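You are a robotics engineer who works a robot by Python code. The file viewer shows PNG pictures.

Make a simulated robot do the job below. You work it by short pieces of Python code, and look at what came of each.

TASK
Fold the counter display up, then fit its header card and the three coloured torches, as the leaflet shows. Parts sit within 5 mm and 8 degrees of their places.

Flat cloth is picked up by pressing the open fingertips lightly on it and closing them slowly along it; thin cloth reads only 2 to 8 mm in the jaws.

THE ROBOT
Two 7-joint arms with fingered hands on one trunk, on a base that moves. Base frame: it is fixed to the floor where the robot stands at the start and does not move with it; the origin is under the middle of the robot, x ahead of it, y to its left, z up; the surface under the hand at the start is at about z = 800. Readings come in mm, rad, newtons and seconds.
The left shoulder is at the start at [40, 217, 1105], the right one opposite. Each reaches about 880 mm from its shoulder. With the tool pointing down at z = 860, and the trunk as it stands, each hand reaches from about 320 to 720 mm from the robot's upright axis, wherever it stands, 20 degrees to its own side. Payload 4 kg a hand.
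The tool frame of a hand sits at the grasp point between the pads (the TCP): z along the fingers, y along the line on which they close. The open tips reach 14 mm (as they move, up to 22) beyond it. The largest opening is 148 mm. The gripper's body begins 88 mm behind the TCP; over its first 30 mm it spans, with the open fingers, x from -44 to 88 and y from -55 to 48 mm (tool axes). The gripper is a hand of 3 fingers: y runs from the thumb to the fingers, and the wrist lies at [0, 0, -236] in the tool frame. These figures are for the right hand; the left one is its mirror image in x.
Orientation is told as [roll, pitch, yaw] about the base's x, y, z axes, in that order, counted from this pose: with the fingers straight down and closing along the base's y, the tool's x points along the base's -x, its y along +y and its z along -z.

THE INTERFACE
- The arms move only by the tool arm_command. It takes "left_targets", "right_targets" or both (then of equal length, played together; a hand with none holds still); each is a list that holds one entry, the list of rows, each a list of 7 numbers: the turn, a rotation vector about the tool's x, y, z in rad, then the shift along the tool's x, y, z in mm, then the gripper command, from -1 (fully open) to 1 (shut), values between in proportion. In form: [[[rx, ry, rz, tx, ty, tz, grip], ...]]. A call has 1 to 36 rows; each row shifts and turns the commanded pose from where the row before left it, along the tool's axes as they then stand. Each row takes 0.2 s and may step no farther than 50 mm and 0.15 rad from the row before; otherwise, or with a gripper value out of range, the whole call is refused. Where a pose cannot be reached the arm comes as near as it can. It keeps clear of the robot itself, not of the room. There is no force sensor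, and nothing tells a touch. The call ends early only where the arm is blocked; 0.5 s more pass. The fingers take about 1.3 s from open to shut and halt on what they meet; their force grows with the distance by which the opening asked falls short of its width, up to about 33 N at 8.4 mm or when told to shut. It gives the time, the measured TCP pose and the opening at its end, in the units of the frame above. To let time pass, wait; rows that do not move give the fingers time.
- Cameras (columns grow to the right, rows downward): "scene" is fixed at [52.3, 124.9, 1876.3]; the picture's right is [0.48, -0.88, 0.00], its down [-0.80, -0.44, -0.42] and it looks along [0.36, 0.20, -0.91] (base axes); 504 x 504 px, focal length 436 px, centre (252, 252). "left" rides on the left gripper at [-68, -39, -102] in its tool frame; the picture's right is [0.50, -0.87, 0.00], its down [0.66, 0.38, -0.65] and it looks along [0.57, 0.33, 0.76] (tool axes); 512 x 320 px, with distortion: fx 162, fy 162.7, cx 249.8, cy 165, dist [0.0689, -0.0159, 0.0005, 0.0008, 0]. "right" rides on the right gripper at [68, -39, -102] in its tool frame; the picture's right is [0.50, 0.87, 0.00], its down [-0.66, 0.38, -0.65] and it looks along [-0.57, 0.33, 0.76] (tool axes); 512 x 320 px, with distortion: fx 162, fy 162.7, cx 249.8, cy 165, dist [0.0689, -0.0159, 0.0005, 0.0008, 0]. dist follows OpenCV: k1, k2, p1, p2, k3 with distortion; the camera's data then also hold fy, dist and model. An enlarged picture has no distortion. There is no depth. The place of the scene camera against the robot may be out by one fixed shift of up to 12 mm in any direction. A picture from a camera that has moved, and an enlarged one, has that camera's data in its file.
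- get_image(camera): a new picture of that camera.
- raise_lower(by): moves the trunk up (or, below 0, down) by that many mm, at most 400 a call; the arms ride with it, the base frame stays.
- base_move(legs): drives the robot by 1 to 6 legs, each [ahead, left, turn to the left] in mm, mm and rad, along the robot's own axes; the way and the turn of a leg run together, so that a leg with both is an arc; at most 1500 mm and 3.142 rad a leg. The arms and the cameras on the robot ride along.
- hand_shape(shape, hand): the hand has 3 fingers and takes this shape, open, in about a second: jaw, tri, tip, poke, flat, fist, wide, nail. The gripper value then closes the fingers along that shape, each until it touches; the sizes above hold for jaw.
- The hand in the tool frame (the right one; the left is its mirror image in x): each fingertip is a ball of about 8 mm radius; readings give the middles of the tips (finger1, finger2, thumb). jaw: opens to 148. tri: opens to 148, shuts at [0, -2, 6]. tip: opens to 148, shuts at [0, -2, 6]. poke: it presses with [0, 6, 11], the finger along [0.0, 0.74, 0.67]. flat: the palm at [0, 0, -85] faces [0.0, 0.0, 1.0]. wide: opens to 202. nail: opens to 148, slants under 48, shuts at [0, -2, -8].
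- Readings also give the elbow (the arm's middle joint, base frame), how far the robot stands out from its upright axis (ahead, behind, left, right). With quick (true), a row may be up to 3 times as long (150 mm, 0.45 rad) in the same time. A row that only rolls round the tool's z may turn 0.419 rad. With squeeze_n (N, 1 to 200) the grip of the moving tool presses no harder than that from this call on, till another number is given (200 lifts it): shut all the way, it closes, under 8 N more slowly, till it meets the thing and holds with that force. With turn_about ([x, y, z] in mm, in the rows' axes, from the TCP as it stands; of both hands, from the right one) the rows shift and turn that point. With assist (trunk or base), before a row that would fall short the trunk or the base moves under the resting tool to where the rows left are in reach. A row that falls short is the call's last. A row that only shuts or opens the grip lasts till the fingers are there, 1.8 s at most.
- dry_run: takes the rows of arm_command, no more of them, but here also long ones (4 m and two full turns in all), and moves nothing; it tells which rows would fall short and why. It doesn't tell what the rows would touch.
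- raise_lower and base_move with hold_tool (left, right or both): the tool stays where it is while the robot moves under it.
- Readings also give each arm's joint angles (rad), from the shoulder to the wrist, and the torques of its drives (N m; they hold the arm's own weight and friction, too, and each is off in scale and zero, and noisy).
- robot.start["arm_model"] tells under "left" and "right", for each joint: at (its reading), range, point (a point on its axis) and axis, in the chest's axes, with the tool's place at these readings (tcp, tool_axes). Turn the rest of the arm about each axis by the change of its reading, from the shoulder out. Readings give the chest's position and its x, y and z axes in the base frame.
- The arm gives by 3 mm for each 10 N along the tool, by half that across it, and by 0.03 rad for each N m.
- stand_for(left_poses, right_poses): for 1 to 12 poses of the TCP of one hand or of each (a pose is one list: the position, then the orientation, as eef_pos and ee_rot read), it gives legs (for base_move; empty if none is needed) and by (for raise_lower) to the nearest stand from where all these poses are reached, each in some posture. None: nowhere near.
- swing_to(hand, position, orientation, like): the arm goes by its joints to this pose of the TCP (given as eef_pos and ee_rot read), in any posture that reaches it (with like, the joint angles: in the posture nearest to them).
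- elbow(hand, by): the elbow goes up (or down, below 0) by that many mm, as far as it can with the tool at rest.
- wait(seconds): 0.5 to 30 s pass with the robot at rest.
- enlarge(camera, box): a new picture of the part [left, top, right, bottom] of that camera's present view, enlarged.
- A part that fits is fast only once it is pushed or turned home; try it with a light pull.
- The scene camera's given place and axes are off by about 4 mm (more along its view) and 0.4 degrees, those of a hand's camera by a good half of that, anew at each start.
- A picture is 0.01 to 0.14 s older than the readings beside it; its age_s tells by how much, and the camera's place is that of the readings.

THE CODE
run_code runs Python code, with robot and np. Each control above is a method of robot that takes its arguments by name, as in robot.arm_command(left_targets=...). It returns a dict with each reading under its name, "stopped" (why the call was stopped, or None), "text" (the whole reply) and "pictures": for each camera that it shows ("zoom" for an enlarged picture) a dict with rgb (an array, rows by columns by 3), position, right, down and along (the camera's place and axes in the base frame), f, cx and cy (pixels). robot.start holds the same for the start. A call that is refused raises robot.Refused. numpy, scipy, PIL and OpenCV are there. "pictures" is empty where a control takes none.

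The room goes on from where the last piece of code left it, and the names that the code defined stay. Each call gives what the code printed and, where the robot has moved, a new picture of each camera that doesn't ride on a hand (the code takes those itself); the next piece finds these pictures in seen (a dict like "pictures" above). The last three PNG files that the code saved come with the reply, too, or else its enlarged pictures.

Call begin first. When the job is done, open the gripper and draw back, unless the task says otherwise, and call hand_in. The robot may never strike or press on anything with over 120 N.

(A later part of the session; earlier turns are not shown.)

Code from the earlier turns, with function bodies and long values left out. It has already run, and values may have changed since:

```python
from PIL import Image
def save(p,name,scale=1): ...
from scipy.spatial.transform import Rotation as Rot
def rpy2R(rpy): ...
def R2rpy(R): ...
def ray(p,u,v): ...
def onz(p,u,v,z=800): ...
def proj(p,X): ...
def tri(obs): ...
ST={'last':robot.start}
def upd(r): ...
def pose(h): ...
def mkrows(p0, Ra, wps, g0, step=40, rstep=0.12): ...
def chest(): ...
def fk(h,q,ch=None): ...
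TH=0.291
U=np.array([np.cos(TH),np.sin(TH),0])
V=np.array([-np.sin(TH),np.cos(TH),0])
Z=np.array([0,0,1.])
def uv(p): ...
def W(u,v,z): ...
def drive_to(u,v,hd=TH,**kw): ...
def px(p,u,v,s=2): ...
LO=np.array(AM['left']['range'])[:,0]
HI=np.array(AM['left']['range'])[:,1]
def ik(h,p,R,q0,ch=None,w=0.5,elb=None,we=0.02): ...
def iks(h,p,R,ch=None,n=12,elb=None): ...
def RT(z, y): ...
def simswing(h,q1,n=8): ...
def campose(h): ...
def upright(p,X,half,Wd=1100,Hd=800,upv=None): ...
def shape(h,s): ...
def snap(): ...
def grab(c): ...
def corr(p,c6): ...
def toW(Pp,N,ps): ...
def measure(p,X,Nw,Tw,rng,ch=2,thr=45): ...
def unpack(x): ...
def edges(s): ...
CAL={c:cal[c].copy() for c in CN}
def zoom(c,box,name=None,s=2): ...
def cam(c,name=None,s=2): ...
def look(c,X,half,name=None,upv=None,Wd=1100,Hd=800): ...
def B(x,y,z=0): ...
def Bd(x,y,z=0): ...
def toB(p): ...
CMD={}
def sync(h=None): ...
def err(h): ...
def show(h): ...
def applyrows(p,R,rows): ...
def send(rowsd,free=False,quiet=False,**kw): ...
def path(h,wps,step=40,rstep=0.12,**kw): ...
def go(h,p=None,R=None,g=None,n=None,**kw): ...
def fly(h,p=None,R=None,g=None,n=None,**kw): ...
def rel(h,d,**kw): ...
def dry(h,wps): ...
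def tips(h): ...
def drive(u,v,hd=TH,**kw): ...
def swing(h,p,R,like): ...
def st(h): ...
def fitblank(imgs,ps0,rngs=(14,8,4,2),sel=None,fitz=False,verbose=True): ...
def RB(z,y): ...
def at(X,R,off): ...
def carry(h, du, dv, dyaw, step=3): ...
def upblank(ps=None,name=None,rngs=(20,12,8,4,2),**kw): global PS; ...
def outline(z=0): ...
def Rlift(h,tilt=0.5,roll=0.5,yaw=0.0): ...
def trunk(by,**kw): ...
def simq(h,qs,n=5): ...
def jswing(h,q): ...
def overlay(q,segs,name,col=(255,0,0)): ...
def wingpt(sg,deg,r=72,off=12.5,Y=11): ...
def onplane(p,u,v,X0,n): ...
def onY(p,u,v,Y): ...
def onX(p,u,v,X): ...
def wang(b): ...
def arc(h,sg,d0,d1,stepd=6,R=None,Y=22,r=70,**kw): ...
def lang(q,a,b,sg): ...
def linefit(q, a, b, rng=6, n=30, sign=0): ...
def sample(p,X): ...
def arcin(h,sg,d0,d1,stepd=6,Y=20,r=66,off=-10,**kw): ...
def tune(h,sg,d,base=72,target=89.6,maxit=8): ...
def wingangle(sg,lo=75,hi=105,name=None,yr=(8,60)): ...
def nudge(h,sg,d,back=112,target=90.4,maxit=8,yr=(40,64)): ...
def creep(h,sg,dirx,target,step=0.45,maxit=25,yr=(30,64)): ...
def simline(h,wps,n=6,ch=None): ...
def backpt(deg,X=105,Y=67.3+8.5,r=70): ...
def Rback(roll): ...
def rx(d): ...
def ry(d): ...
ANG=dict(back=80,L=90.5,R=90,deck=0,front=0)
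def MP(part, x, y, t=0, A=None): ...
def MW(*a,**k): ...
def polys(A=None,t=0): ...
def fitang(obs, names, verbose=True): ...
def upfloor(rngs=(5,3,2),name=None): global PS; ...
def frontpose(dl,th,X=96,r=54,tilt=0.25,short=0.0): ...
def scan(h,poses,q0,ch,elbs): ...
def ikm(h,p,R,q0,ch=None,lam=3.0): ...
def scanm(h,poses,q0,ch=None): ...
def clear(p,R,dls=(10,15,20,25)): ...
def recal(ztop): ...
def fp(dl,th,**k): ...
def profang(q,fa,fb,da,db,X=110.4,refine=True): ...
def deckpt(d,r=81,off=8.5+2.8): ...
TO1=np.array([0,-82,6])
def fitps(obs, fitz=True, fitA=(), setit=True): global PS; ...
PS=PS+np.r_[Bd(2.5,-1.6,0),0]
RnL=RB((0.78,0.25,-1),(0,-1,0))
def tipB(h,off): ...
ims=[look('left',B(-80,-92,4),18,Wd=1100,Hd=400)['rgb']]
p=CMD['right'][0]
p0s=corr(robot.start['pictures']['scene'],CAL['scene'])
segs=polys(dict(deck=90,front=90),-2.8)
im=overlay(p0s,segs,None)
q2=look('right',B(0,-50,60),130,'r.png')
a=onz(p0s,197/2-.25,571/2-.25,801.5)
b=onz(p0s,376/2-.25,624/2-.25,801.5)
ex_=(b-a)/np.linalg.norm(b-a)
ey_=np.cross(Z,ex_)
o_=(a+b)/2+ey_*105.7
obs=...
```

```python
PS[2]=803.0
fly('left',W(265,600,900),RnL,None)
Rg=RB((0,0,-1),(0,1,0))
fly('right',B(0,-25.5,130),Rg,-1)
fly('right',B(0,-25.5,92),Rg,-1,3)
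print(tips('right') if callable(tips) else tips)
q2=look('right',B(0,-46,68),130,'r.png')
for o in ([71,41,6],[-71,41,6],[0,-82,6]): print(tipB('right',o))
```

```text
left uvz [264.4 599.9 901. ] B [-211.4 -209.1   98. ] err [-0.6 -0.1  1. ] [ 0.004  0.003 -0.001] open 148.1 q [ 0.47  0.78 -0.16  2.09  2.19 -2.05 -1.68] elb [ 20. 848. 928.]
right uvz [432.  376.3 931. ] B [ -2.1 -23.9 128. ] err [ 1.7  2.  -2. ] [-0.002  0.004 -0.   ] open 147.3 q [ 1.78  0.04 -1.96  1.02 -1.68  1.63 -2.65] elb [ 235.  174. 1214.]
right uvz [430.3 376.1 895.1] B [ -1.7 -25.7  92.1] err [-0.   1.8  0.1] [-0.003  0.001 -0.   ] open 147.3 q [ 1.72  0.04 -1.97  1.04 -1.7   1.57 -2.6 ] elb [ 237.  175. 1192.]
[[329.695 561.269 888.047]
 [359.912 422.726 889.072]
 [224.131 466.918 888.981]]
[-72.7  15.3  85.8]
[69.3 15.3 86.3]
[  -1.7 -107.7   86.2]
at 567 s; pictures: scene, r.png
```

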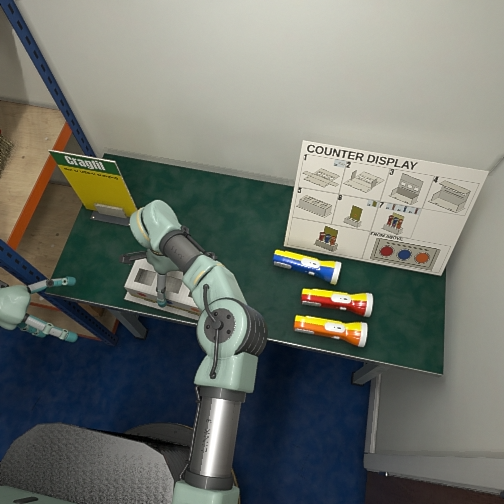

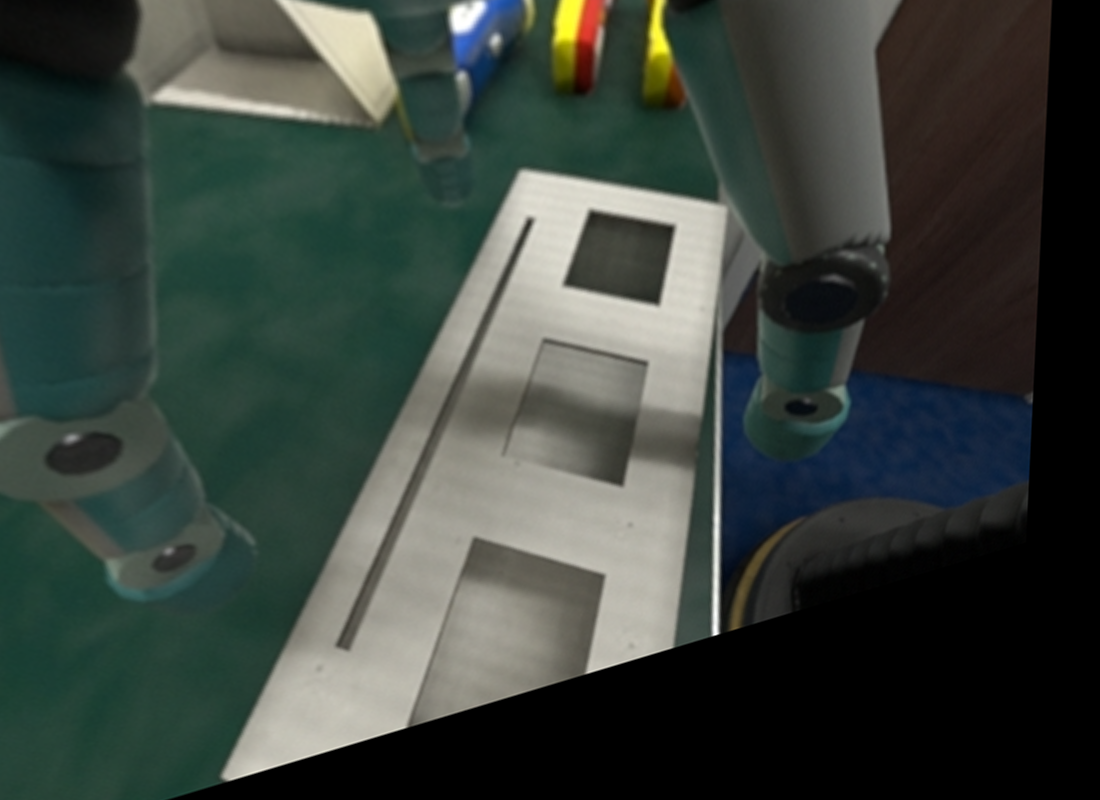

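```python
def newbox(u,v,yaw): return np.r_[W(u,v,PS[2]),TH+yaw]
def carried(p,R,ps_old,ps_new):
    Rz=Rot.from_rotvec([0,0,ps_new[3]-ps_old[3]]).as_matrix()
    return ps_new[:3]+Rz@(p-ps_old[:3]),Rz@R
PN=newbox(482,428,-0.02)
pg=B(0,-26.5,66)
p1,R1=carried(pg,Rg,PS,PN)
print(dry('right',[(pg,Rg,None),(p1,R1,None),(p1+Z*60,R1,None)]))
print(LO,HI)
```

```text
every row is in reach
[-1.152 -0.401 -2.566  0.035 -2.862 -2.862 -3.002] [2.967 2.566 2.566 2.513 2.862 2.862 3.002]
at 567 s; pictures: scene
```

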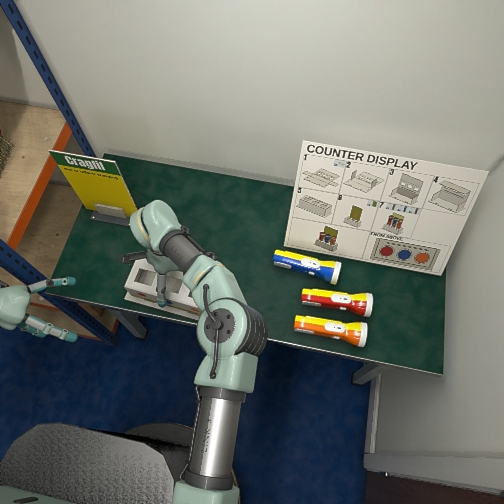

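```python
go('right',pg,Rg,-1,4)
go('right',None,None,1,1,squeeze_n=6)
st('right')
go('right',p1+Z*0.5,R1,None,12)
st('right')
go('right',None,None,-1,1)
go('right',p1+Z*45,R1,-1,4)
PS=PN.copy()
q2=look('right',B(0,-46,68),130,'r.png'); overlay(q2,polys(None,-2.8),'r.png')
```

```text
right uvz [429.3 373.3 869.6] B [  1.1 -26.5  66.6] err [-0.  -1.1  0.6] [-0.003  0.001 -0.   ] open 147.3 q [ 1.68  0.04 -1.97  1.04 -1.72  1.53 -2.58] elb [ 240.  174. 1181.]
right uvz [429.1 373.2 869.6] B [  1.2 -26.6  66.6] err [-0.2 -1.2  0.6] [-0.003  0.001 -0.   ] open 122.6 q [ 1.68  0.04 -1.97  1.04 -1.72  1.53 -2.58] elb [ 240.  174. 1181.]
right err [-0.198 -1.214  0.6  ] [-0.003  0.001 -0.   ] tipz [60.2, 59.4, 60.7] [[59.2, 33.9, 6.2], [-56.7, 32.7, 7.3], [0.0, -74.7, 6.0]] [19.4, 0.62, 6.16, -1.84, 0.13, 0.08, -0.03]
right uvz [454.8 427.1 869.8] B [-54.6  -5.4  66.8] err [-0.8 -1.4  0.3] [-0.001  0.004  0.001] open 112.6 q [ 1.61 -0.22 -2.    0.55 -1.67  1.65 -2.9 ] elb [ 226.  266. 1152.]
right err [-0.752 -1.448  0.3  ] [-0.001  0.004  0.001] tipz [60.8, 61.2, 61.2] [[53.7, 33.2, 5.8], [-52.5, 30.6, 5.5], [-0.7, -73.2, 5.9]] [18.42, 0.02, 3.74, -2.47, 0.05, -0.13, -0.01]
right uvz [454.5 425.5 867.5] B [-53.   -5.5  64.5] err [-1. -3. -2.] [-0.001  0.004  0.001] open 148.1 q [ 1.61 -0.21 -2.    0.56 -1.67  1.64 -2.89] elb [ 226.  265. 1152.]
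right uvz [454.7 426.1 914.2] B [-53.6  -5.4 111.2] err [-0.8 -2.5  0.2] [-0.001  0.004  0.001] open 148.1 q [ 1.69 -0.19 -1.99  0.6  -1.66  1.71 -2.91] elb [ 226.  263. 1180.]
at 576 s; pictures: scene, r.png
```

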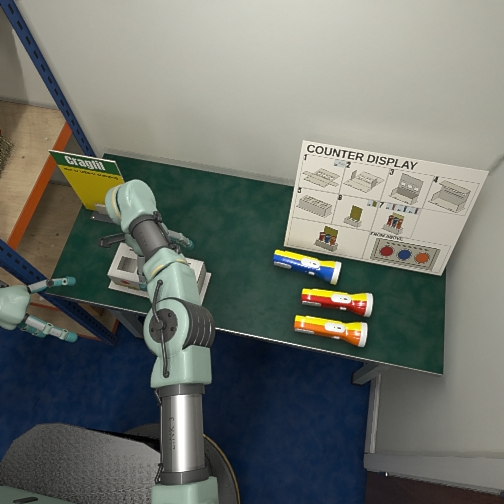

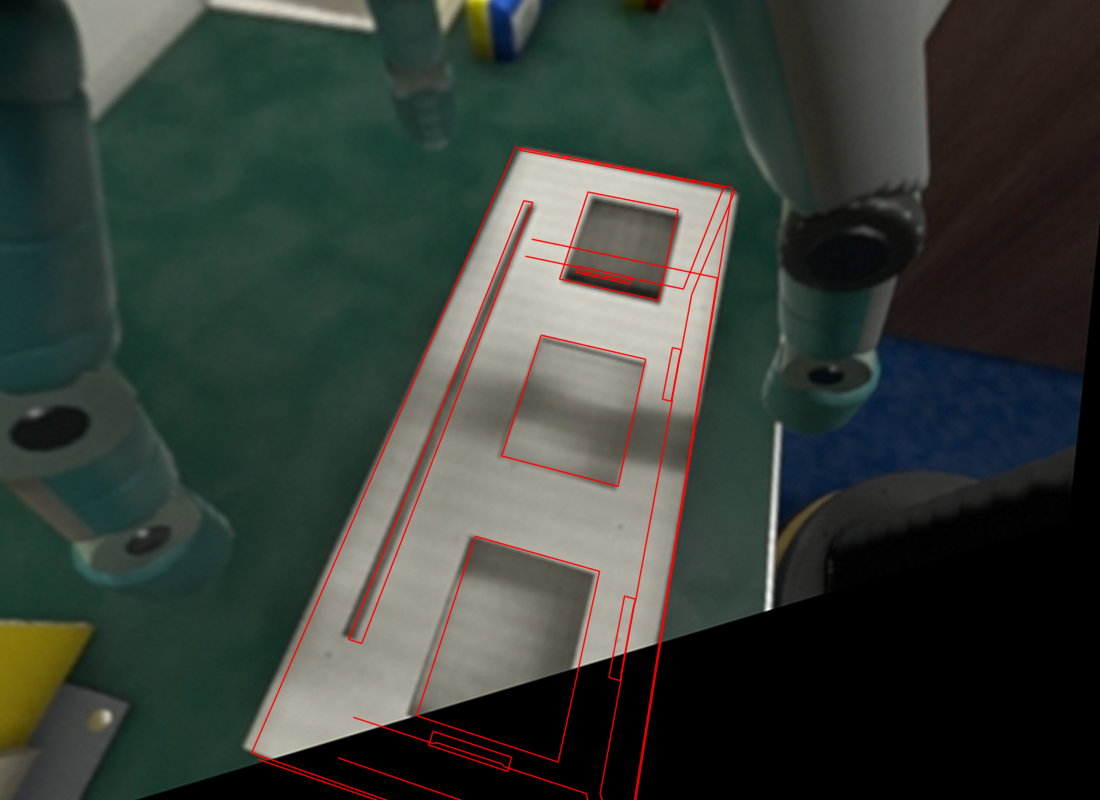

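```python
Rv=RT((0,0,-1),(0,-1,0))
wp=[(W(400,340,980),RT((0,0,-1),(1,-0.3,0)),None),(W(310,200,980),Rv,0.3)]
print(dry('right',wp))
path('right',wp,free=True)
c,C=chest();print(uv(c))
z=upfloor(name='s.png')
for du,dv,dz in [(150,-70,130),(150,-70,190),(170,-120,190)]:
    ch=(c+U*du+V*dv+Z*dz,C)
    for ysg in(-1,1):
        Rc_=RT((0,0,-1),(ysg,0,0))
        print(du,dv,dz,ysg)
        q0=np.array(ST['last']['left_joint angles']); q0[6]=-1.7 if ysg<0 else 1.4
        scanm('left',[(W(595,616,1050),Rc_),(W(595,616,1150),Rc_),(W(467,428,1150),Rc_),(W(467,428,1050),Rc_)],q0,ch)
```

```text
every row is in reach
right uvz [309.  197.1 979.2] B [ 234.3 -168.4  176.2] err [-1.  -2.9 -0.8] [ 0.    -0.002  0.004] open 50.2 q [ 1.95  0.66 -1.9   1.87 -1.82  1.68 -0.95] elb [ 162.  -39. 1254.]
[-160.322  379.973 1148.9  ]
blank [481.  425.1 803. ] yaw-TH -0.0433 n 21 med 0.09
floor vs before [ 2.9 -0.9  0. ] -0.0233
150 -70 130 -1
   [ 1.41  0.62 -1.2   1.14  2.11 -2.2  -1.9 ] m 0.67 e 0.0 [ 337.  714. 1240.]
   [ 1.68  0.61 -1.41  1.07  2.37 -2.28 -1.85] m 0.49 e 0.0 [ 340.  710. 1320.]
   [ 1.93  0.51 -1.74  1.75  2.46 -1.84 -1.36] m 0.41 e 0.0 [ 341.  677. 1391.]
   [ 1.72  0.53 -1.76  1.81  2.19 -1.71 -1.36] m 0.67 e 0.0 [ 355.  681. 1323.]
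150 -70 130 1
   [ 1.41  0.62 -1.2   1.14  2.11 -2.2   1.24] m 0.67 e 0.0 [ 337.  714. 1240.]
   [ 1.68  0.61 -1.41  1.07  2.37 -2.28  1.29] m 0.49 e 0.0 [ 340.  710. 1320.]
   [ 1.93  0.51 -1.74  1.75  2.46 -1.84  1.79] m 0.41 e 0.0 [ 341.  677. 1390.]
   [ 1.72  0.53 -1.76  1.81  2.19 -1.71  1.79] m 0.67 e 0.0 [ 355.  681. 1322.]
150 -70 190 -1
   [ 1.22  0.58 -1.    1.12  1.92 -2.19 -1.95] m 0.67 e 0.0 [ 332.  703. 1246.]
   [ 1.53  0.63 -1.32  1.13  2.22 -2.2  -1.88] m 0.64 e 0.0 [ 339.  716. 1336.]
   [ 1.72  0.53 -1.64  1.8   2.3  -1.88 -1.28] m 0.56 e 0.0 [ 353.  683. 1387.]
   [ 1.51  0.53 -1.66  1.79  2.04 -1.77 -1.33] m 0.72 e 0.0 [ 356.  683. 1317.]
150 -70 190 1
   [ 1.22  0.58 -1.    1.12  1.92 -2.19  1.19] m 0.67 e 0.0 [ 332.  703. 1246.]
   [ 1.53  0.63 -1.32  1.13  2.22 -2.2   1.26] m 0.64 e 0.0 [ 339.  716. 1336.]
   [ 1.72  0.53 -1.64  1.8   2.3  -1.88  1.86] m 0.56 e 0.0 [ 353.  683. 1388.]
   [ 1.51  0.53 -1.66  1.79  2.04 -1.77  1.82] m 0.72 e 0.0 [ 356.  683. 1317.]
170 -120 190 -1
   [ 1.19  0.7  -0.98  1.19  1.94 -2.19 -2.  ] m 0.67 e 0.0 [ 328.  689. 1245.]
   [ 1.53  0.75 -1.32  1.19  2.24 -2.21 -1.94] m 0.63 e 0.0 [ 334.  702. 1335.]
   [ 1.76  0.68 -1.69  1.91  2.3  -1.84 -1.33] m 0.57 e 0.0 [ 345.  679. 1395.]
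   [ 1.54  0.68 -1.71  1.91  2.02 -1.71 -1.37] m 0.6 e 0.0 [ 351.  678. 1328.]
170 -120 190 1
   [ 1.19  0.7  -0.98  1.19  1.94 -2.19  1.14] m 0.67 e 0.0 [ 328.  689. 1245.]
   [ 1.53  0.75 -1.32  1.19  2.24 -2.21  1.21] m 0.63 e 0.0 [ 334.  702. 1335.]
   [ 1.78  0.68 -1.71  1.91  2.29 -1.83  1.8 ] m 0.57 e 0.0 [ 345.  679. 1398.]
   [ 1.56  0.67 -1.73  1.91  2.02 -1.7   1.76] m 0.6 e 0.0 [ 351.  678. 1331.]
at 580 s; pictures: scene, s.png
```

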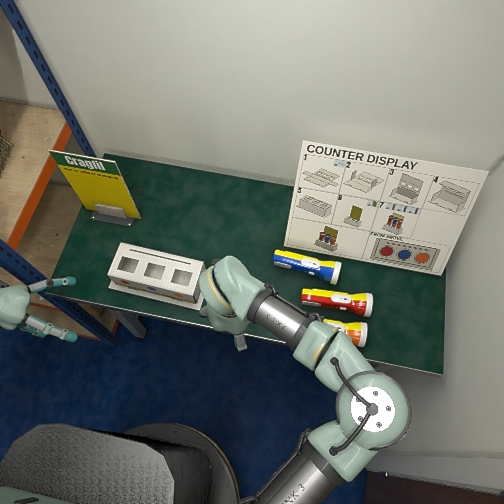

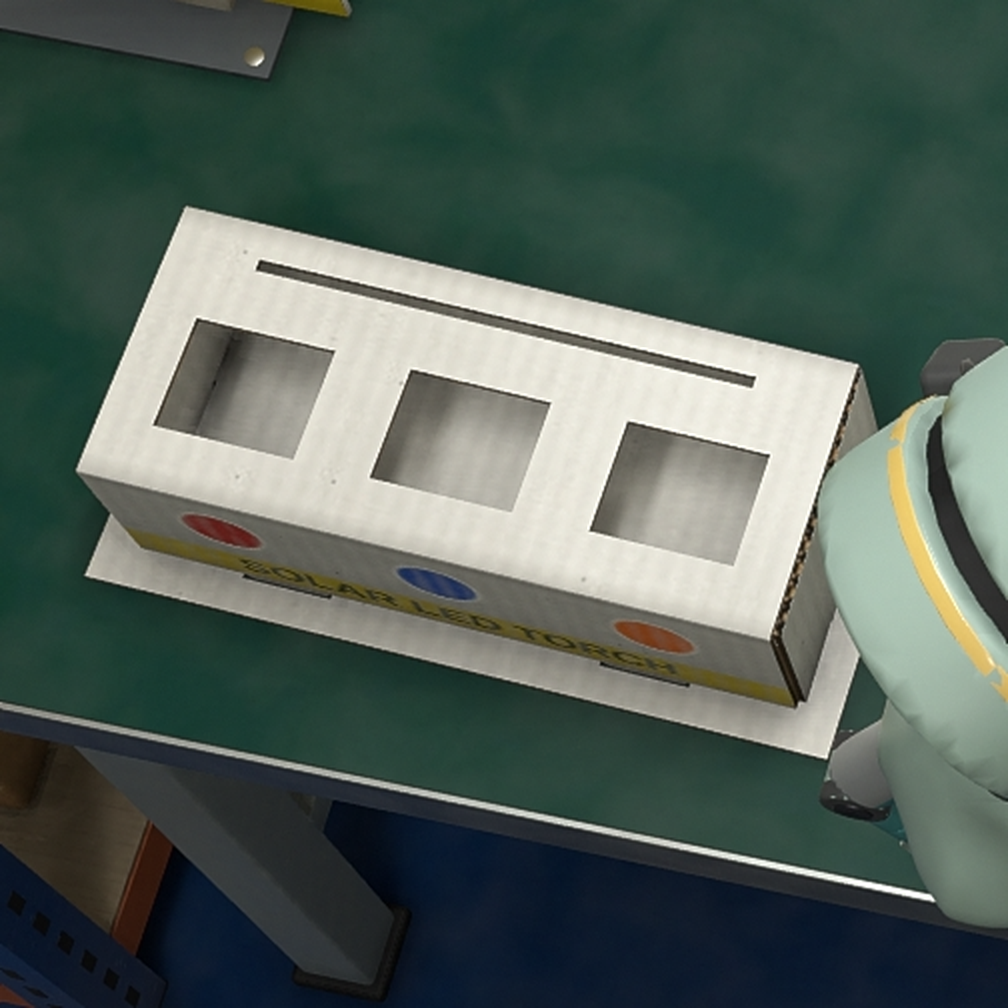

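```python
za=zoom('scene',[325,195,420,245+45],'a.png')
zb=zoom('scene',[40,135,150,245],'b.png')
zc=zoom('scene',[285,195,369,279],'c.png')
```

```text
at 580 s; pictures: a.png, b.png, c.png
```

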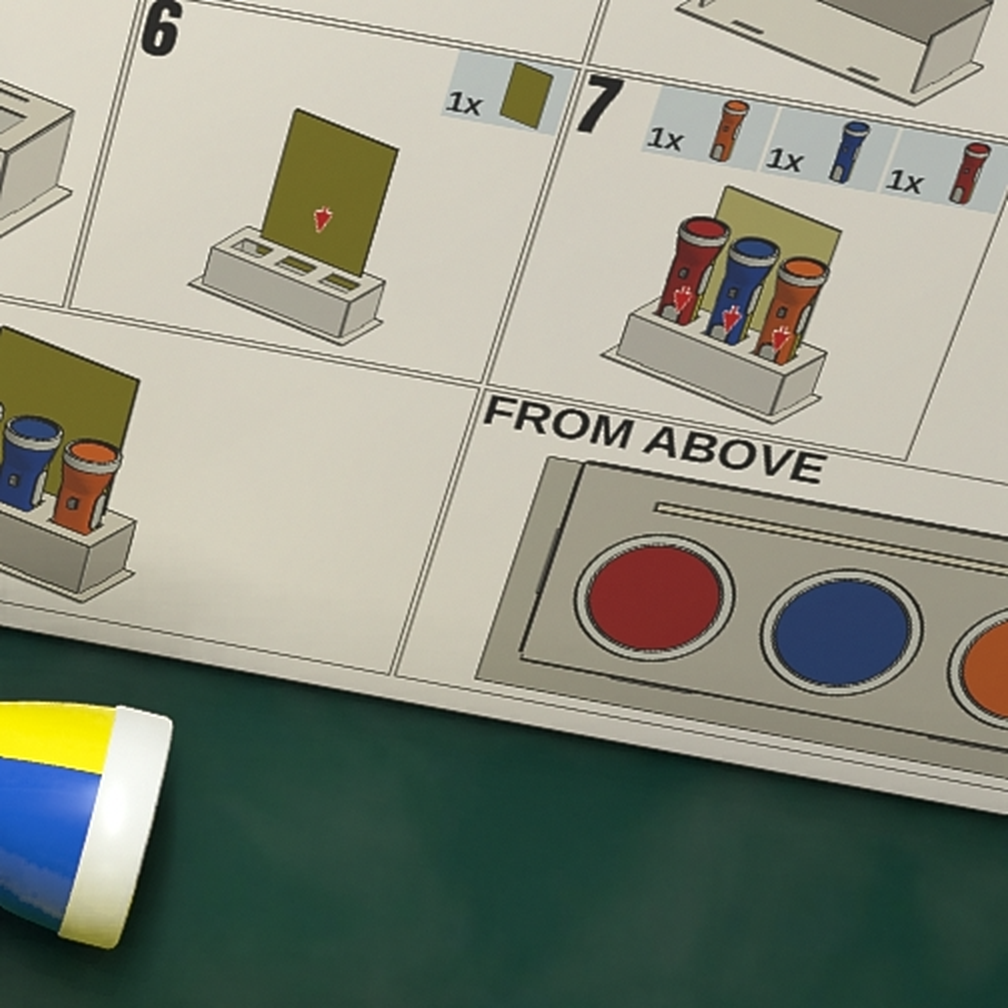

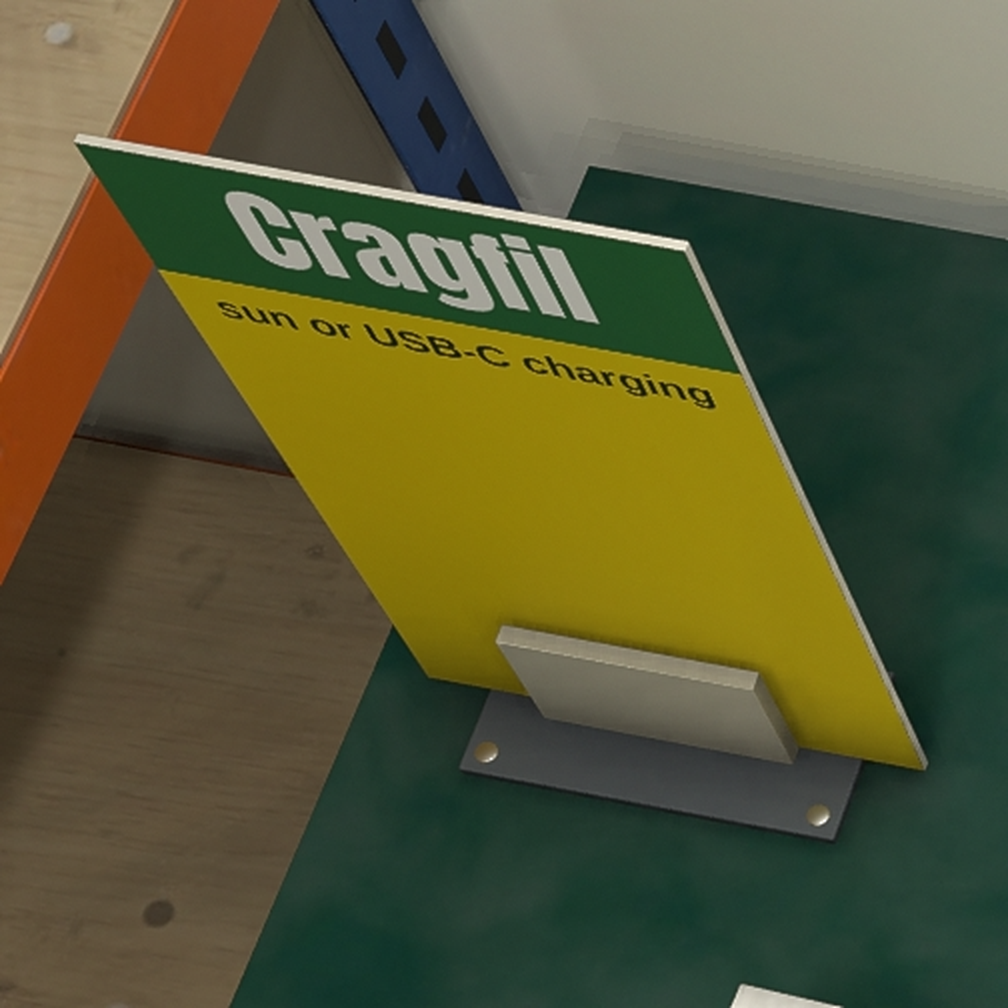

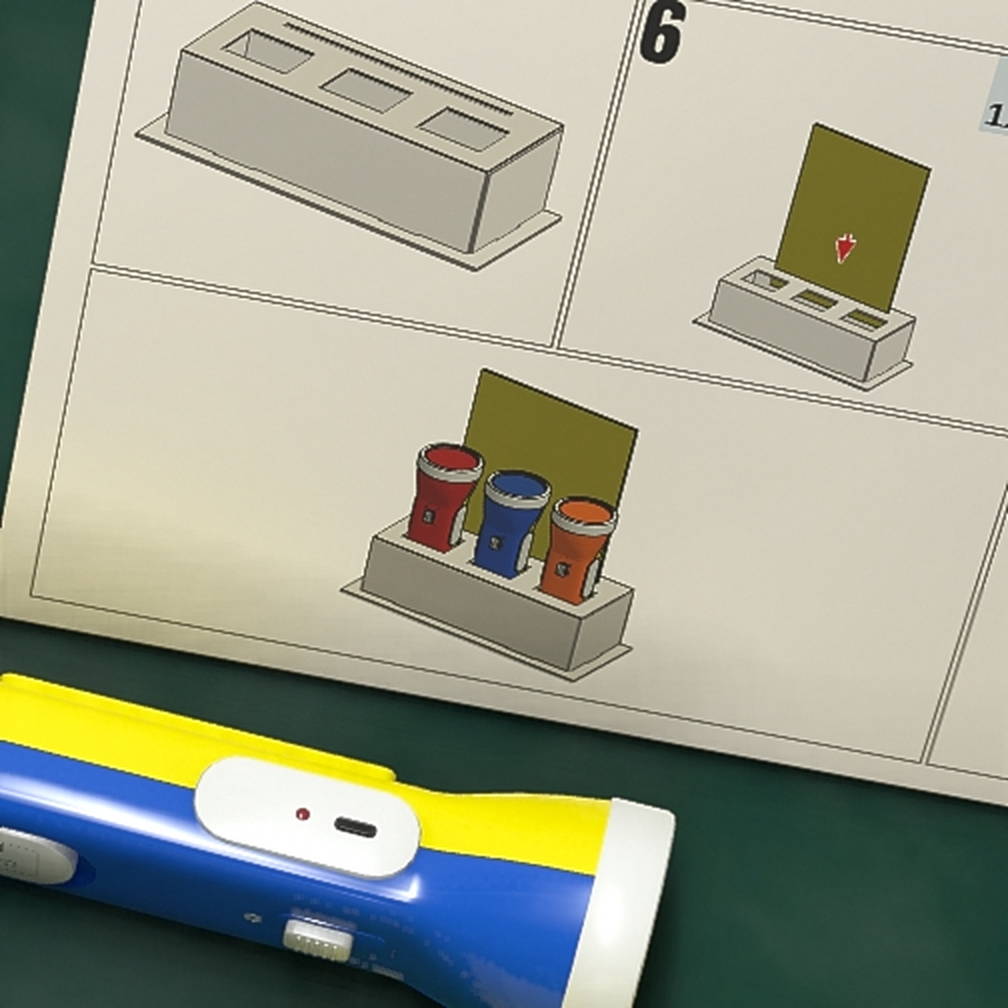

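```python
px2=lambda u,v:(u/2-.25,v/2-.25)
br=onz(zb,*px2(922,770),803);bl=onz(zb,*px2(430,678),803)
print(uv(br),uv(bl),np.linalg.norm(br-bl))
ncard=np.cross(Z,br-bl);ncard/=np.linalg.norm(ncard)
for pt in [(75,143),(685,251),(690,241)]:
    o,d=ray(zb,*px2(*pt)); X=o+d*((br-o)@ncard)/(d@ncard); print(uv(X))
fly('left',W(265,600,930),RnL,None)
trunk(170)
drive(5,270)
for h in('left','right'): show(h)
print(uv(chest()[0]))
```

```text
[593.31  533.907 803.   ] [593.451 692.73  803.   ] 158.82346763187627
[ 593.448  688.746 1069.083]
[ 593.306  529.763 1068.928]
[ 593.303  527.024 1073.765]
left uvz [263.6 599.3 929.2] B [-164.6 -224.8  126.2] err [-1.4 -0.7 -0.8] [ 0.001 -0.     0.   ] open 148.1 q [ 0.54  0.83 -0.19  2.1   2.25 -2.04 -1.64] elb [ 29. 860. 953.]
trunk [-261.0, 318.6, 1317.7] None [-490.0, 16.0]
base [  1.609 272.703   0.   ] 0.28 None [568.0, 276.0, 564.0, 489.0]
left uvz [ 431.4  493.9 1101. ] B [-66.6 -52.5 298. ] err [0. 0. 0.] [0. 0. 0.] open 148.1 q [ 0.54  0.83 -0.19  2.1   2.25 -2.04 -1.63] elb [ 197.  754. 1120.]
right uvz [ 474.9   92.6 1150.6] B [332.4   8.3 347.6] err [0. 0. 0.] [0. 0. 0.] open 50.2 q [ 1.96  0.66 -1.9   1.87 -1.82  1.68 -0.95] elb [ 332. -145. 1427.]
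[   7.24   275.819 1319.1  ]
at 587 s; pictures: scene
```

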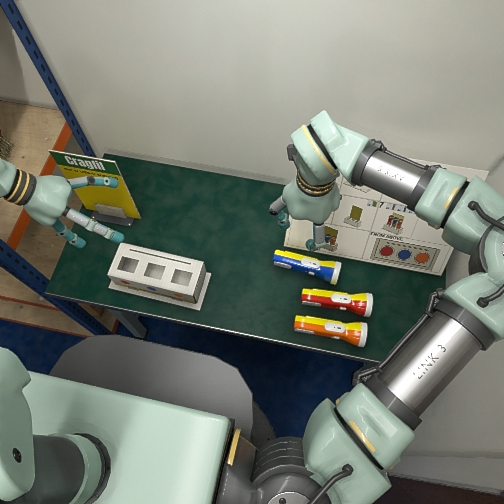

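```python
Rdn=lambda yu,yv: RT((0,0,-1),(yu,yv,0))
P1=W(450,540,1130)
for sv in (1,-1):
    print(sv); simline('left',[(P1,Rdn(-1,0)),(P1,Rdn(0,sv)),(P1,Rdn(1,0))])
```

```text
1
[ 1.3   0.87 -1.04  1.97  2.53 -2.51 -1.09] res 0.0 elb [ 296.  751. 1268.]
[ 1.18  0.81 -0.86  1.97  2.77 -2.85 -2.38] res 0.0 elb [ 301.  739. 1238.]
[ 1.46  0.72 -1.27  2.39  2.77 -2.85 -2.99] res 128.7 elb [ 339.  706. 1296.]
-1
[ 1.3   0.87 -1.04  1.97  2.53 -2.51 -1.09] res 0.0 elb [ 296.  751. 1268.]
[ 1.53  0.93 -1.36  1.97  2.37 -2.17  0.24] res 0.0 elb [ 289.  763. 1317.]
[ 1.76  0.93 -1.67  1.97  2.31 -1.91  1.66] res 0.0 elb [ 284.  764. 1362.]
at 587 s; pictures: none, as the robot has not moved
```

```python
wp=[(P1,Rdn(-1,0),0.0),(P1,Rdn(0,-1),0.0),(W(470,580,1130),Rdn(1,0),0.0)]
path('left',wp,free=True)
fly('left',W(540,613,1120),Rdn(1,0),0.3)
ql=look('left',W(597,613,1000),130,'l.png')
cam('left','a.png')
```

```text
left uvz [ 469.6  576.  1129.9] B [-150.3  -18.   326.9] err [-0.4 -4.  -0.1] [0.01  0.002 0.002] open 73.3 q [ 1.84  0.98 -1.78  1.87  2.32 -1.88  1.49] elb [ 267.  776. 1369.]
  NOTE ['stopped in row 2 (left hand): the arm was blocked; the commanded pose is now the measured one']
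left uvz [ 490.7  587.  1131.1] B [-162.2    2.7  328.1] err [0. 0. 0.] [0. 0. 0.] open 21.7 q [ 1.81  0.94 -1.76  1.73  2.31 -1.88  1.38] elb [ 275.  767. 1368.]
Traceback (most recent call last):
  File "code131", line 4, in <module>
    fly('left',W(540,613,1120),Rdn(1,0),0.3)
    ~~~^^^^^^^^^^^^^^^^^^^^^^^^^^^^^^^^^^^^^
  File "code26", line 61, in fly
    def fly(h,p=None,R=None,g=None,n=None,**kw): return path(h,[(p,R,g,n)],free=True,**kw)
                                                        ~~~~^^^^^^^^^^^^^^^^^^^^^^^^^^^^^^
  File "code26", line 59, in path
    rows,g=mkrows(*CMD[h],wps,GR[h],step,rstep); return send({h:rows},**kw)
                                                        ~~~~^^^^^^^^^^^^^^^
  File "code26", line 50, in send
    raise RuntimeError('stopped: '+str(r['stopped'])+str(ex))
RuntimeError: stopped: stopped in row 2 (left hand): the arm was blocked; the commanded pose is now the measured one['stopped in row 2 (left hand): the arm was blocked; the commanded pose is now the measured one']
at 596 s; pictures: scene
```

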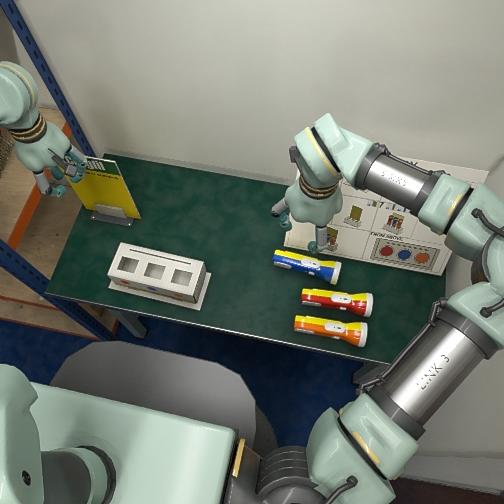

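```python
print(ST['last']['text'])
q=np.array(ST['last']['left_joint angles']);print(np.round([uv(p) for p in fk('left',q)[2]]))
zoom('scene',[0,0,200,200],'s.png')
cam('left','l.png');cam('right','r.png')
```

```text
time: 595.4
left_eef_pos: [301.7, 703.1, 1131.1]
left_ee_rot: [0.0, 0.002, -1.275]
left_opening: 21.7
left_shape: jaw
left_fingertips: [[-4.8, 1.5, -5.0], [6.2, 1.4, -5.0], [-0.4, -10.0, -1.9]]
left_joint angles: [1.808, 0.939, -1.761, 1.728, 2.314, -1.883, 1.384]
left_joint torques: [15.83, -4.55, 5.48, -2.16, -0.07, 0.08, -0.02]
left_elbow: [43.9, 813.5, 1367.5]
right_eef_pos: [424.4, 221.6, 1152.1]
right_ee_rot: [-0.005, 0.003, -2.849]
right_opening: 50.2
right_shape: jaw
right_fingertips: [[28.4, 16.5, 6.1], [-28.5, 16.9, 5.2], [-0.6, -33.4, 6.6]]
right_joint angles: [1.963, 0.644, -1.899, 1.845, -1.805, 1.695, -0.965]
right_joint torques: [15.64, -1.37, 7.38, -1.66, 0.02, -0.02, -0.09]
right_elbow: [356.2, -38.3, 1425.7]
left joints allow a turn about the tool's z of: [5.061, -1.92]
trunk travel left (down, up): [-484.0, 22.0]
robot x, y, heading: [-77.1, 261.5, 0.282]
stands out: [563.0, 276.0, 560.0, 493.0]
chest position: [-79.9, 256.2, 1314.2]
chest axes: [[0.9588, 0.2839, 0.0042], [-0.2839, 0.9588, 0.0053], [-0.0025, -0.0063, 1.0]]
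stopped in row 2 (left hand): the arm was blocked; the commanded pose is now the measured one
[[  34.  412. 1316.]
 [  34.  483. 1317.]
 [  97.  571. 1333.]
 [ 269.  759. 1371.]
 [ 353.  717. 1374.]
 [ 488.  585. 1370.]
 [ 488.  585. 1315.]]
at 596 s; pictures: s.png, l.png, r.png
```

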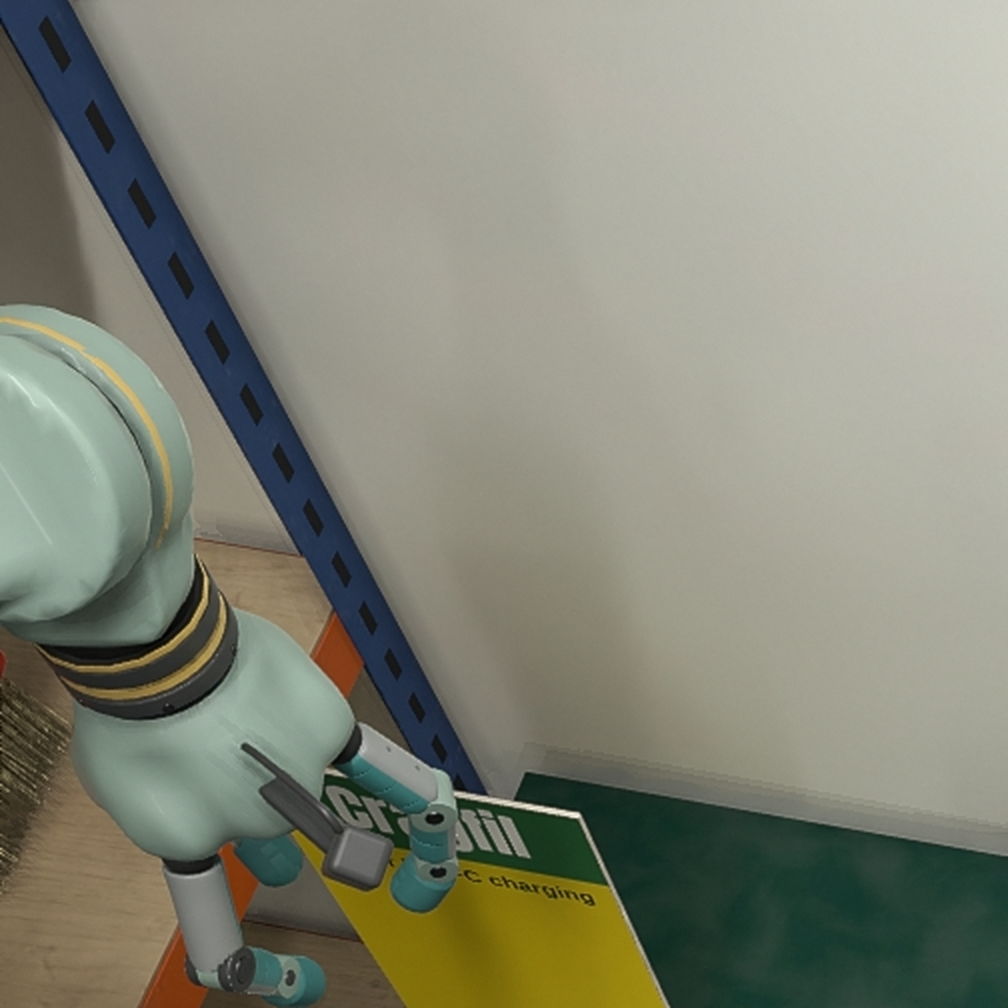

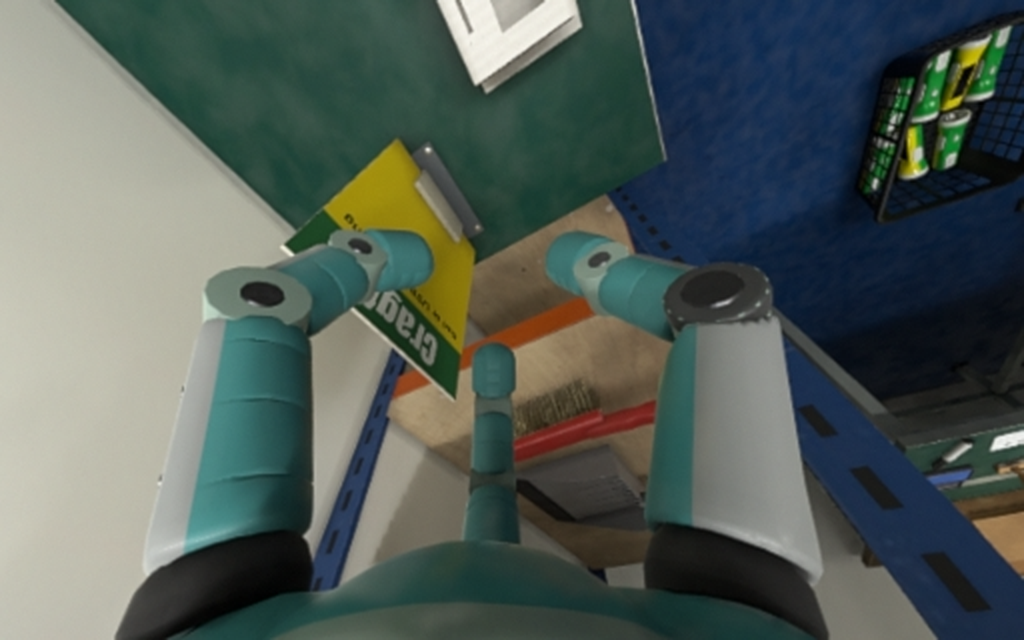

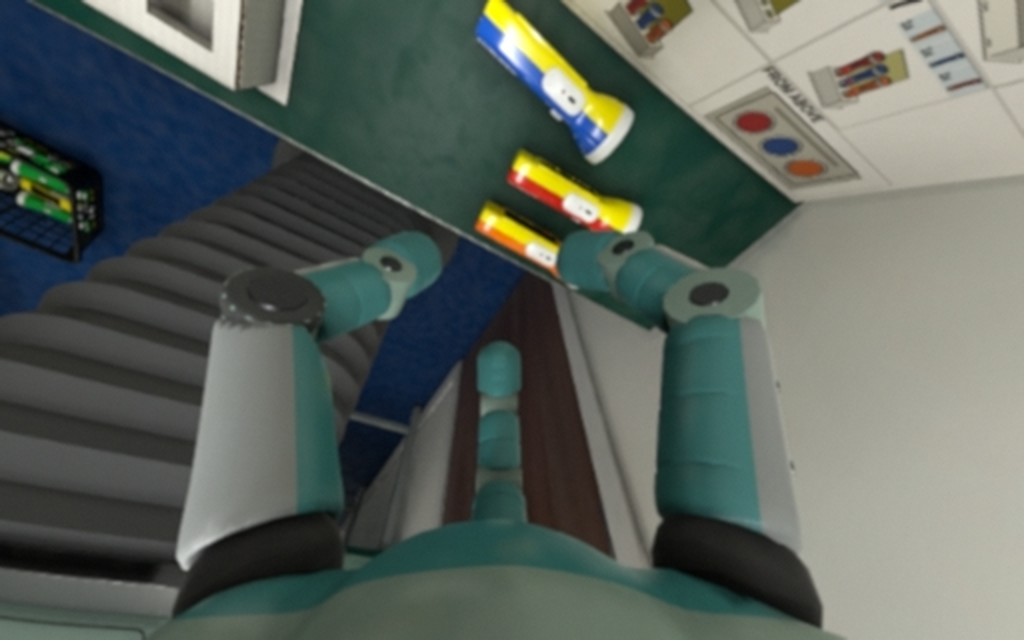

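```python
sync('left')
fly('left',W(450,545,1135),Rdn(1,0),0.3)
print(ST['last']['chest axes'])
POST=np.array([372,772.])
def postclear(pts):
    a=np.array([uv(p)[:2] for p in pts]);best=1e9
    for i in range(2,6):
        for s in np.linspace(0,1,12):
            x=a[i]+(a[i+1]-a[i])*s; d=np.maximum(POST-x,0); best=min(best,np.linalg.norm(d))
    return best
print('at block',postclear(fk('left',q)[2]))
c,C=chest();print(uv(c))
for bu,bv in [(5,270),(5,200),(40,170),(-30,250)]:
    ch=(W(bu+5,bv+3,1319),Rot.from_rotvec([0,0,TH]).as_matrix())
    for ez in (1150,1250,1350,1500):
        qq=np.array([1.3,0.8,-1.1,1.4,2.1,-2.2,1.3]);out=[]
        for P_ in [W(597,613,1045),W(597,613,1160),W(467,425,1160),W(467,425,1045)]:
            qq,e=ik('left',P_,Rdn(1,0),qq,ch,0.05,elb=W(300,600,ez),we=0.005)
            pts=fk('left',qq,ch)[2];out.append((round(postclear(pts)),round(e,1),round(float(np.minimum(qq-LO,HI-qq).min()),2),round(pts[3][2])))
        print(bu,bv,ez,out)
```

```text
left uvz [ 457.5  549.  1132.9] B [-122.8  -28.9  329.9] err [ 7.5  4.  -2.1] [-0.001  0.002  0.003] open 51.9 q [ 1.87  0.93 -1.79  1.95  2.33 -1.85  1.58] elb [ 275.  766. 1380.]
[[0.959, 0.2835, -0.0042], [-0.2835, 0.959, -0.0004], [0.0039, 0.0016, 1.0]]
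at block 46.86675715458567
[   7.374  274.526 1313.1  ]
5 270 1150 [(115, np.float64(0.0), 0.18, 1182), (91, np.float64(0.0), 0.01, 1277), (119, np.float64(0.0), 0.01, 1267), (135, np.float64(0.0), 0.01, 1160)]
5 270 1250 [(91, np.float64(0.0), 0.46, 1210), (91, np.float64(0.0), 0.01, 1277), (119, np.float64(0.0), 0.01, 1267), (105, np.float64(0.0), 0.58, 1220)]
5 270 1350 [(66, np.float64(0.0), 0.71, 1316), (69, np.float64(0.0), 0.54, 1348), (95, np.float64(0.0), 0.44, 1352), (103, np.float64(0.0), 0.61, 1364)]
5 270 1500 [(79, np.float64(0.1), 0.42, 1366), (104, np.float64(0.1), 0.1, 1462), (159, np.float64(0.0), 0.2, 1526), (185, np.float64(0.0), 0.01, 1481)]
5 200 1150 [(142, np.float64(0.0), 0.34, 1200), (132, np.float64(0.0), 0.01, 1279), (141, np.float64(0.0), 0.01, 1266), (166, np.float64(0.0), 0.01, 1160)]
5 200 1250 [(123, np.float64(0.0), 0.6, 1231), (132, np.float64(0.0), 0.01, 1279), (141, np.float64(0.0), 0.01, 1266), (133, np.float64(0.0), 0.59, 1234)]
5 200 1350 [(109, np.float64(0.0), 0.74, 1302), (111, np.float64(0.0), 0.55, 1351), (125, np.float64(0.0), 0.43, 1349), (129, np.float64(0.0), 0.59, 1362)]
5 200 1500 [(112, np.float64(0.0), 0.62, 1333), (122, np.float64(0.0), 0.33, 1417), (164, np.float64(0.0), 0.29, 1488), (187, np.float64(0.0), 0.01, 1466)]
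40 170 1150 [(139, np.float64(0.0), 0.28, 1190), (125, np.float64(0.0), 0.01, 1277), (136, np.float64(0.0), 0.01, 1267), (161, np.float64(0.0), 0.01, 1159)]
40 170 1250 [(118, np.float64(0.0), 0.62, 1232), (125, np.float64(0.0), 0.01, 1277), (136, np.float64(0.0), 0.01, 1267), (130, np.float64(0.0), 0.45, 1234)]
40 170 1350 [(106, np.float64(0.0), 0.76, 1297), (108, np.float64(0.0), 0.53, 1353), (121, np.float64(0.0), 0.41, 1351), (125, np.float64(0.0), 0.45, 1360)]
40 170 1500 [(110, np.float64(0.1), 0.57, 1345), (123, np.float64(0.0), 0.25, 1433), (164, np.float64(0.0), 0.2, 1495), (172, np.float64(0.0), 0.01, 1459)]
-30 250 1150 [(141, np.float64(0.0), 0.42, 1212), (138, np.float64(0.0), 0.01, 1283), (143, np.float64(0.0), 0.01, 1268), (167, np.float64(0.0), 0.01, 1162)]
-30 250 1250 [(129, np.float64(0.0), 0.54, 1226), (138, np.float64(0.0), 0.01, 1283), (143, np.float64(0.0), 0.01, 1268), (138, np.float64(0.0), 0.54, 1215)]
-30 250 1350 [(107, np.float64(0.0), 0.72, 1302), (111, np.float64(0.0), 0.6, 1348), (123, np.float64(0.0), 0.45, 1347), (128, np.float64(0.0), 0.64, 1358)]
-30 250 1500 [(108, np.float64(0.0), 0.69, 1309), (115, np.float64(0.0), 0.37, 1396), (164, np.float64(0.0), 0.34, 1487), (199, np.float64(0.0), 0.01, 1469)]
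at 598 s; pictures: scene
```

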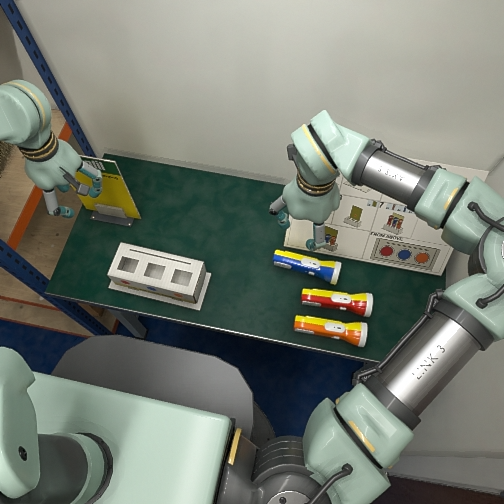

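```python
sync()
fly('right',W(480,250,1120),Rdn(0,-1),0.3)
drive(0,195)
def pc(): return round(postclear(fk('left',np.array(ST['last']['left_joint angles']))[2]))
print(pc());show('right')
fly('left',W(530,490,1125),Rdn(1,0),0.3);print(pc())
fly('left',W(575,540,1125),Rdn(1,0),0.3);print(pc())
fly('left',W(590,580,1120),Rdn(1,0),0.3);print(pc())
ql=look('left',W(597,613,1020),130,'l.png')
```

```text
right uvz [ 482.4  250.8 1118.9] B [174.    9.  315.9] err [ 2.4  0.8 -1.1] [0.001 0.    0.005] open 50.2 q [ 1.84  0.27 -1.82  1.69 -1.82  1.64 -0.71] elb [ 391.  -11. 1403.]
base [ -2.503 195.539   0.   ] 0.29 None [574.0, 276.0, 569.0, 344.0]
123
right uvz [ 480.4  175.9 1118.1] B [249.   10.1 315.1] err [0. 0. 0.] [0. 0. 0.] open 50.2 q [ 1.84  0.26 -1.82  1.69 -1.82  1.64 -0.7 ] elb [ 387.  -93. 1401.]
left uvz [ 530.6  488.2 1124.3] B [-65.2  46.8 321.3] err [ 0.6 -1.8 -0.7] [-0.002  0.001 -0.003] open 51.9 q [ 1.79  0.83 -1.76  1.62  2.31 -1.86  1.37] elb [ 306.  663. 1367.]
129
left uvz [ 575.6  539.  1126.5] B [-117.9   89.6  323.5] err [ 0.6 -1.   1.5] [-0.002  0.001 -0.003] open 51.9 q [ 1.75  0.8  -1.72  1.34  2.31 -1.92  1.15] elb [ 315.  653. 1359.]
127
left uvz [ 589.9  578.3 1120.3] B [-157.7  102.1  317.3] err [-0.1 -1.7  0.3] [-0.003  0.001 -0.001] open 51.9 q [ 1.72  0.8  -1.7   1.2   2.3  -1.94  1.01] elb [ 318.  653. 1348.]
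120
at 605 s; pictures: scene, l.png
```

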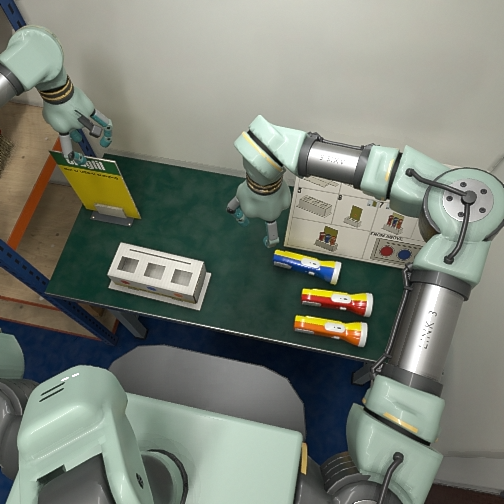

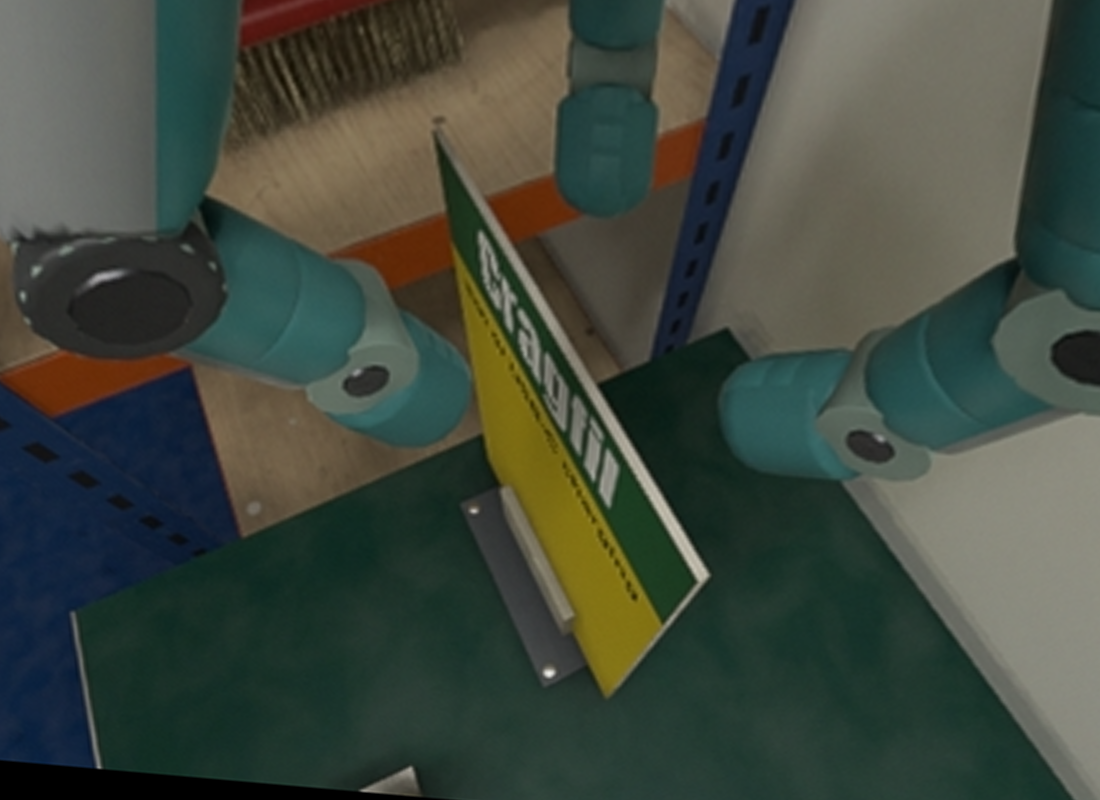

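```python
def tr(*obs):
    A_=np.zeros((3,3));b_=np.zeros(3);L=[]
    for q_,(u_,v_) in obs:
        o,d=ray(q_,u_,v_);d=d/np.linalg.norm(d);M_=np.eye(3)-np.outer(d,d);A_+=M_;b_+=M_@o;L.append((o,M_))
    X_=np.linalg.solve(A_,b_);return X_,[round(float(np.linalg.norm(M_@(X_-o))),1) for o,M_ in L]
for nm,a_,b_ in [('TRf',(700,581),(685,251)),('TRb',(711,575),(690,241)),('TLf',(433,131),(75,143)),('BRf',(608,698),(922,770))]:
    X_,e_=tr((ql,a_),(zb,px2(*b_)));print(nm,np.round(uv(X_),1),e_)
```

```text
TRf [ 598.9  535.9 1058.4] [1.2, 1.2]
TRb [ 602.3  536.  1057.9] [1.3, 1.3]
TLf [ 594.8  690.1 1068. ] [0.6, 0.6]
BRf [594.8 535.3 799.7] [0.1, 0.1]
at 605 s; pictures: none, as the robot has not moved
```

```python
print(uv(onz(ql,433,131,1059)),uv(onz(ql,700,581,1059)))
RcL=Rdn(1,0)
fly('left',W(602,614.5,1100),RcL,0.3);print(pc())
go('left',W(602,614.5,1020),RcL,0.3,6);print(pc())
ql=look('left',W(600,613,1020),90,'l.png')
print(np.round([uv(t) for t in tips('left')],1))
```

```text
[ 597.937  701.036 1059.   ] [ 597.804  536.585 1059.   ]
left uvz [ 601.5  612.4 1099.7] B [-192.3  112.2  296.7] err [-0.5 -2.1 -0.3] [0.005 0.003 0.005] open 51.9 q [ 1.66  0.79 -1.67  1.05  2.26 -1.92  0.88] elb [ 317.  649. 1338.]
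114
left uvz [ 599.3  612.8 1021.7] B [-192.7  110.   218.7] err [-2.7 -1.7  1.7] [-0.001 -0.005 -0.001] open 51.9 q [ 1.48  0.8  -1.63  1.05  2.1  -1.71  0.78] elb [ 316.  651. 1299.]
114
[[ 615.7  583.2 1016. ]
 [ 616.6  642.2 1016.2]
 [ 565.2  613.1 1015.6]]
at 609 s; pictures: scene, l.png
```

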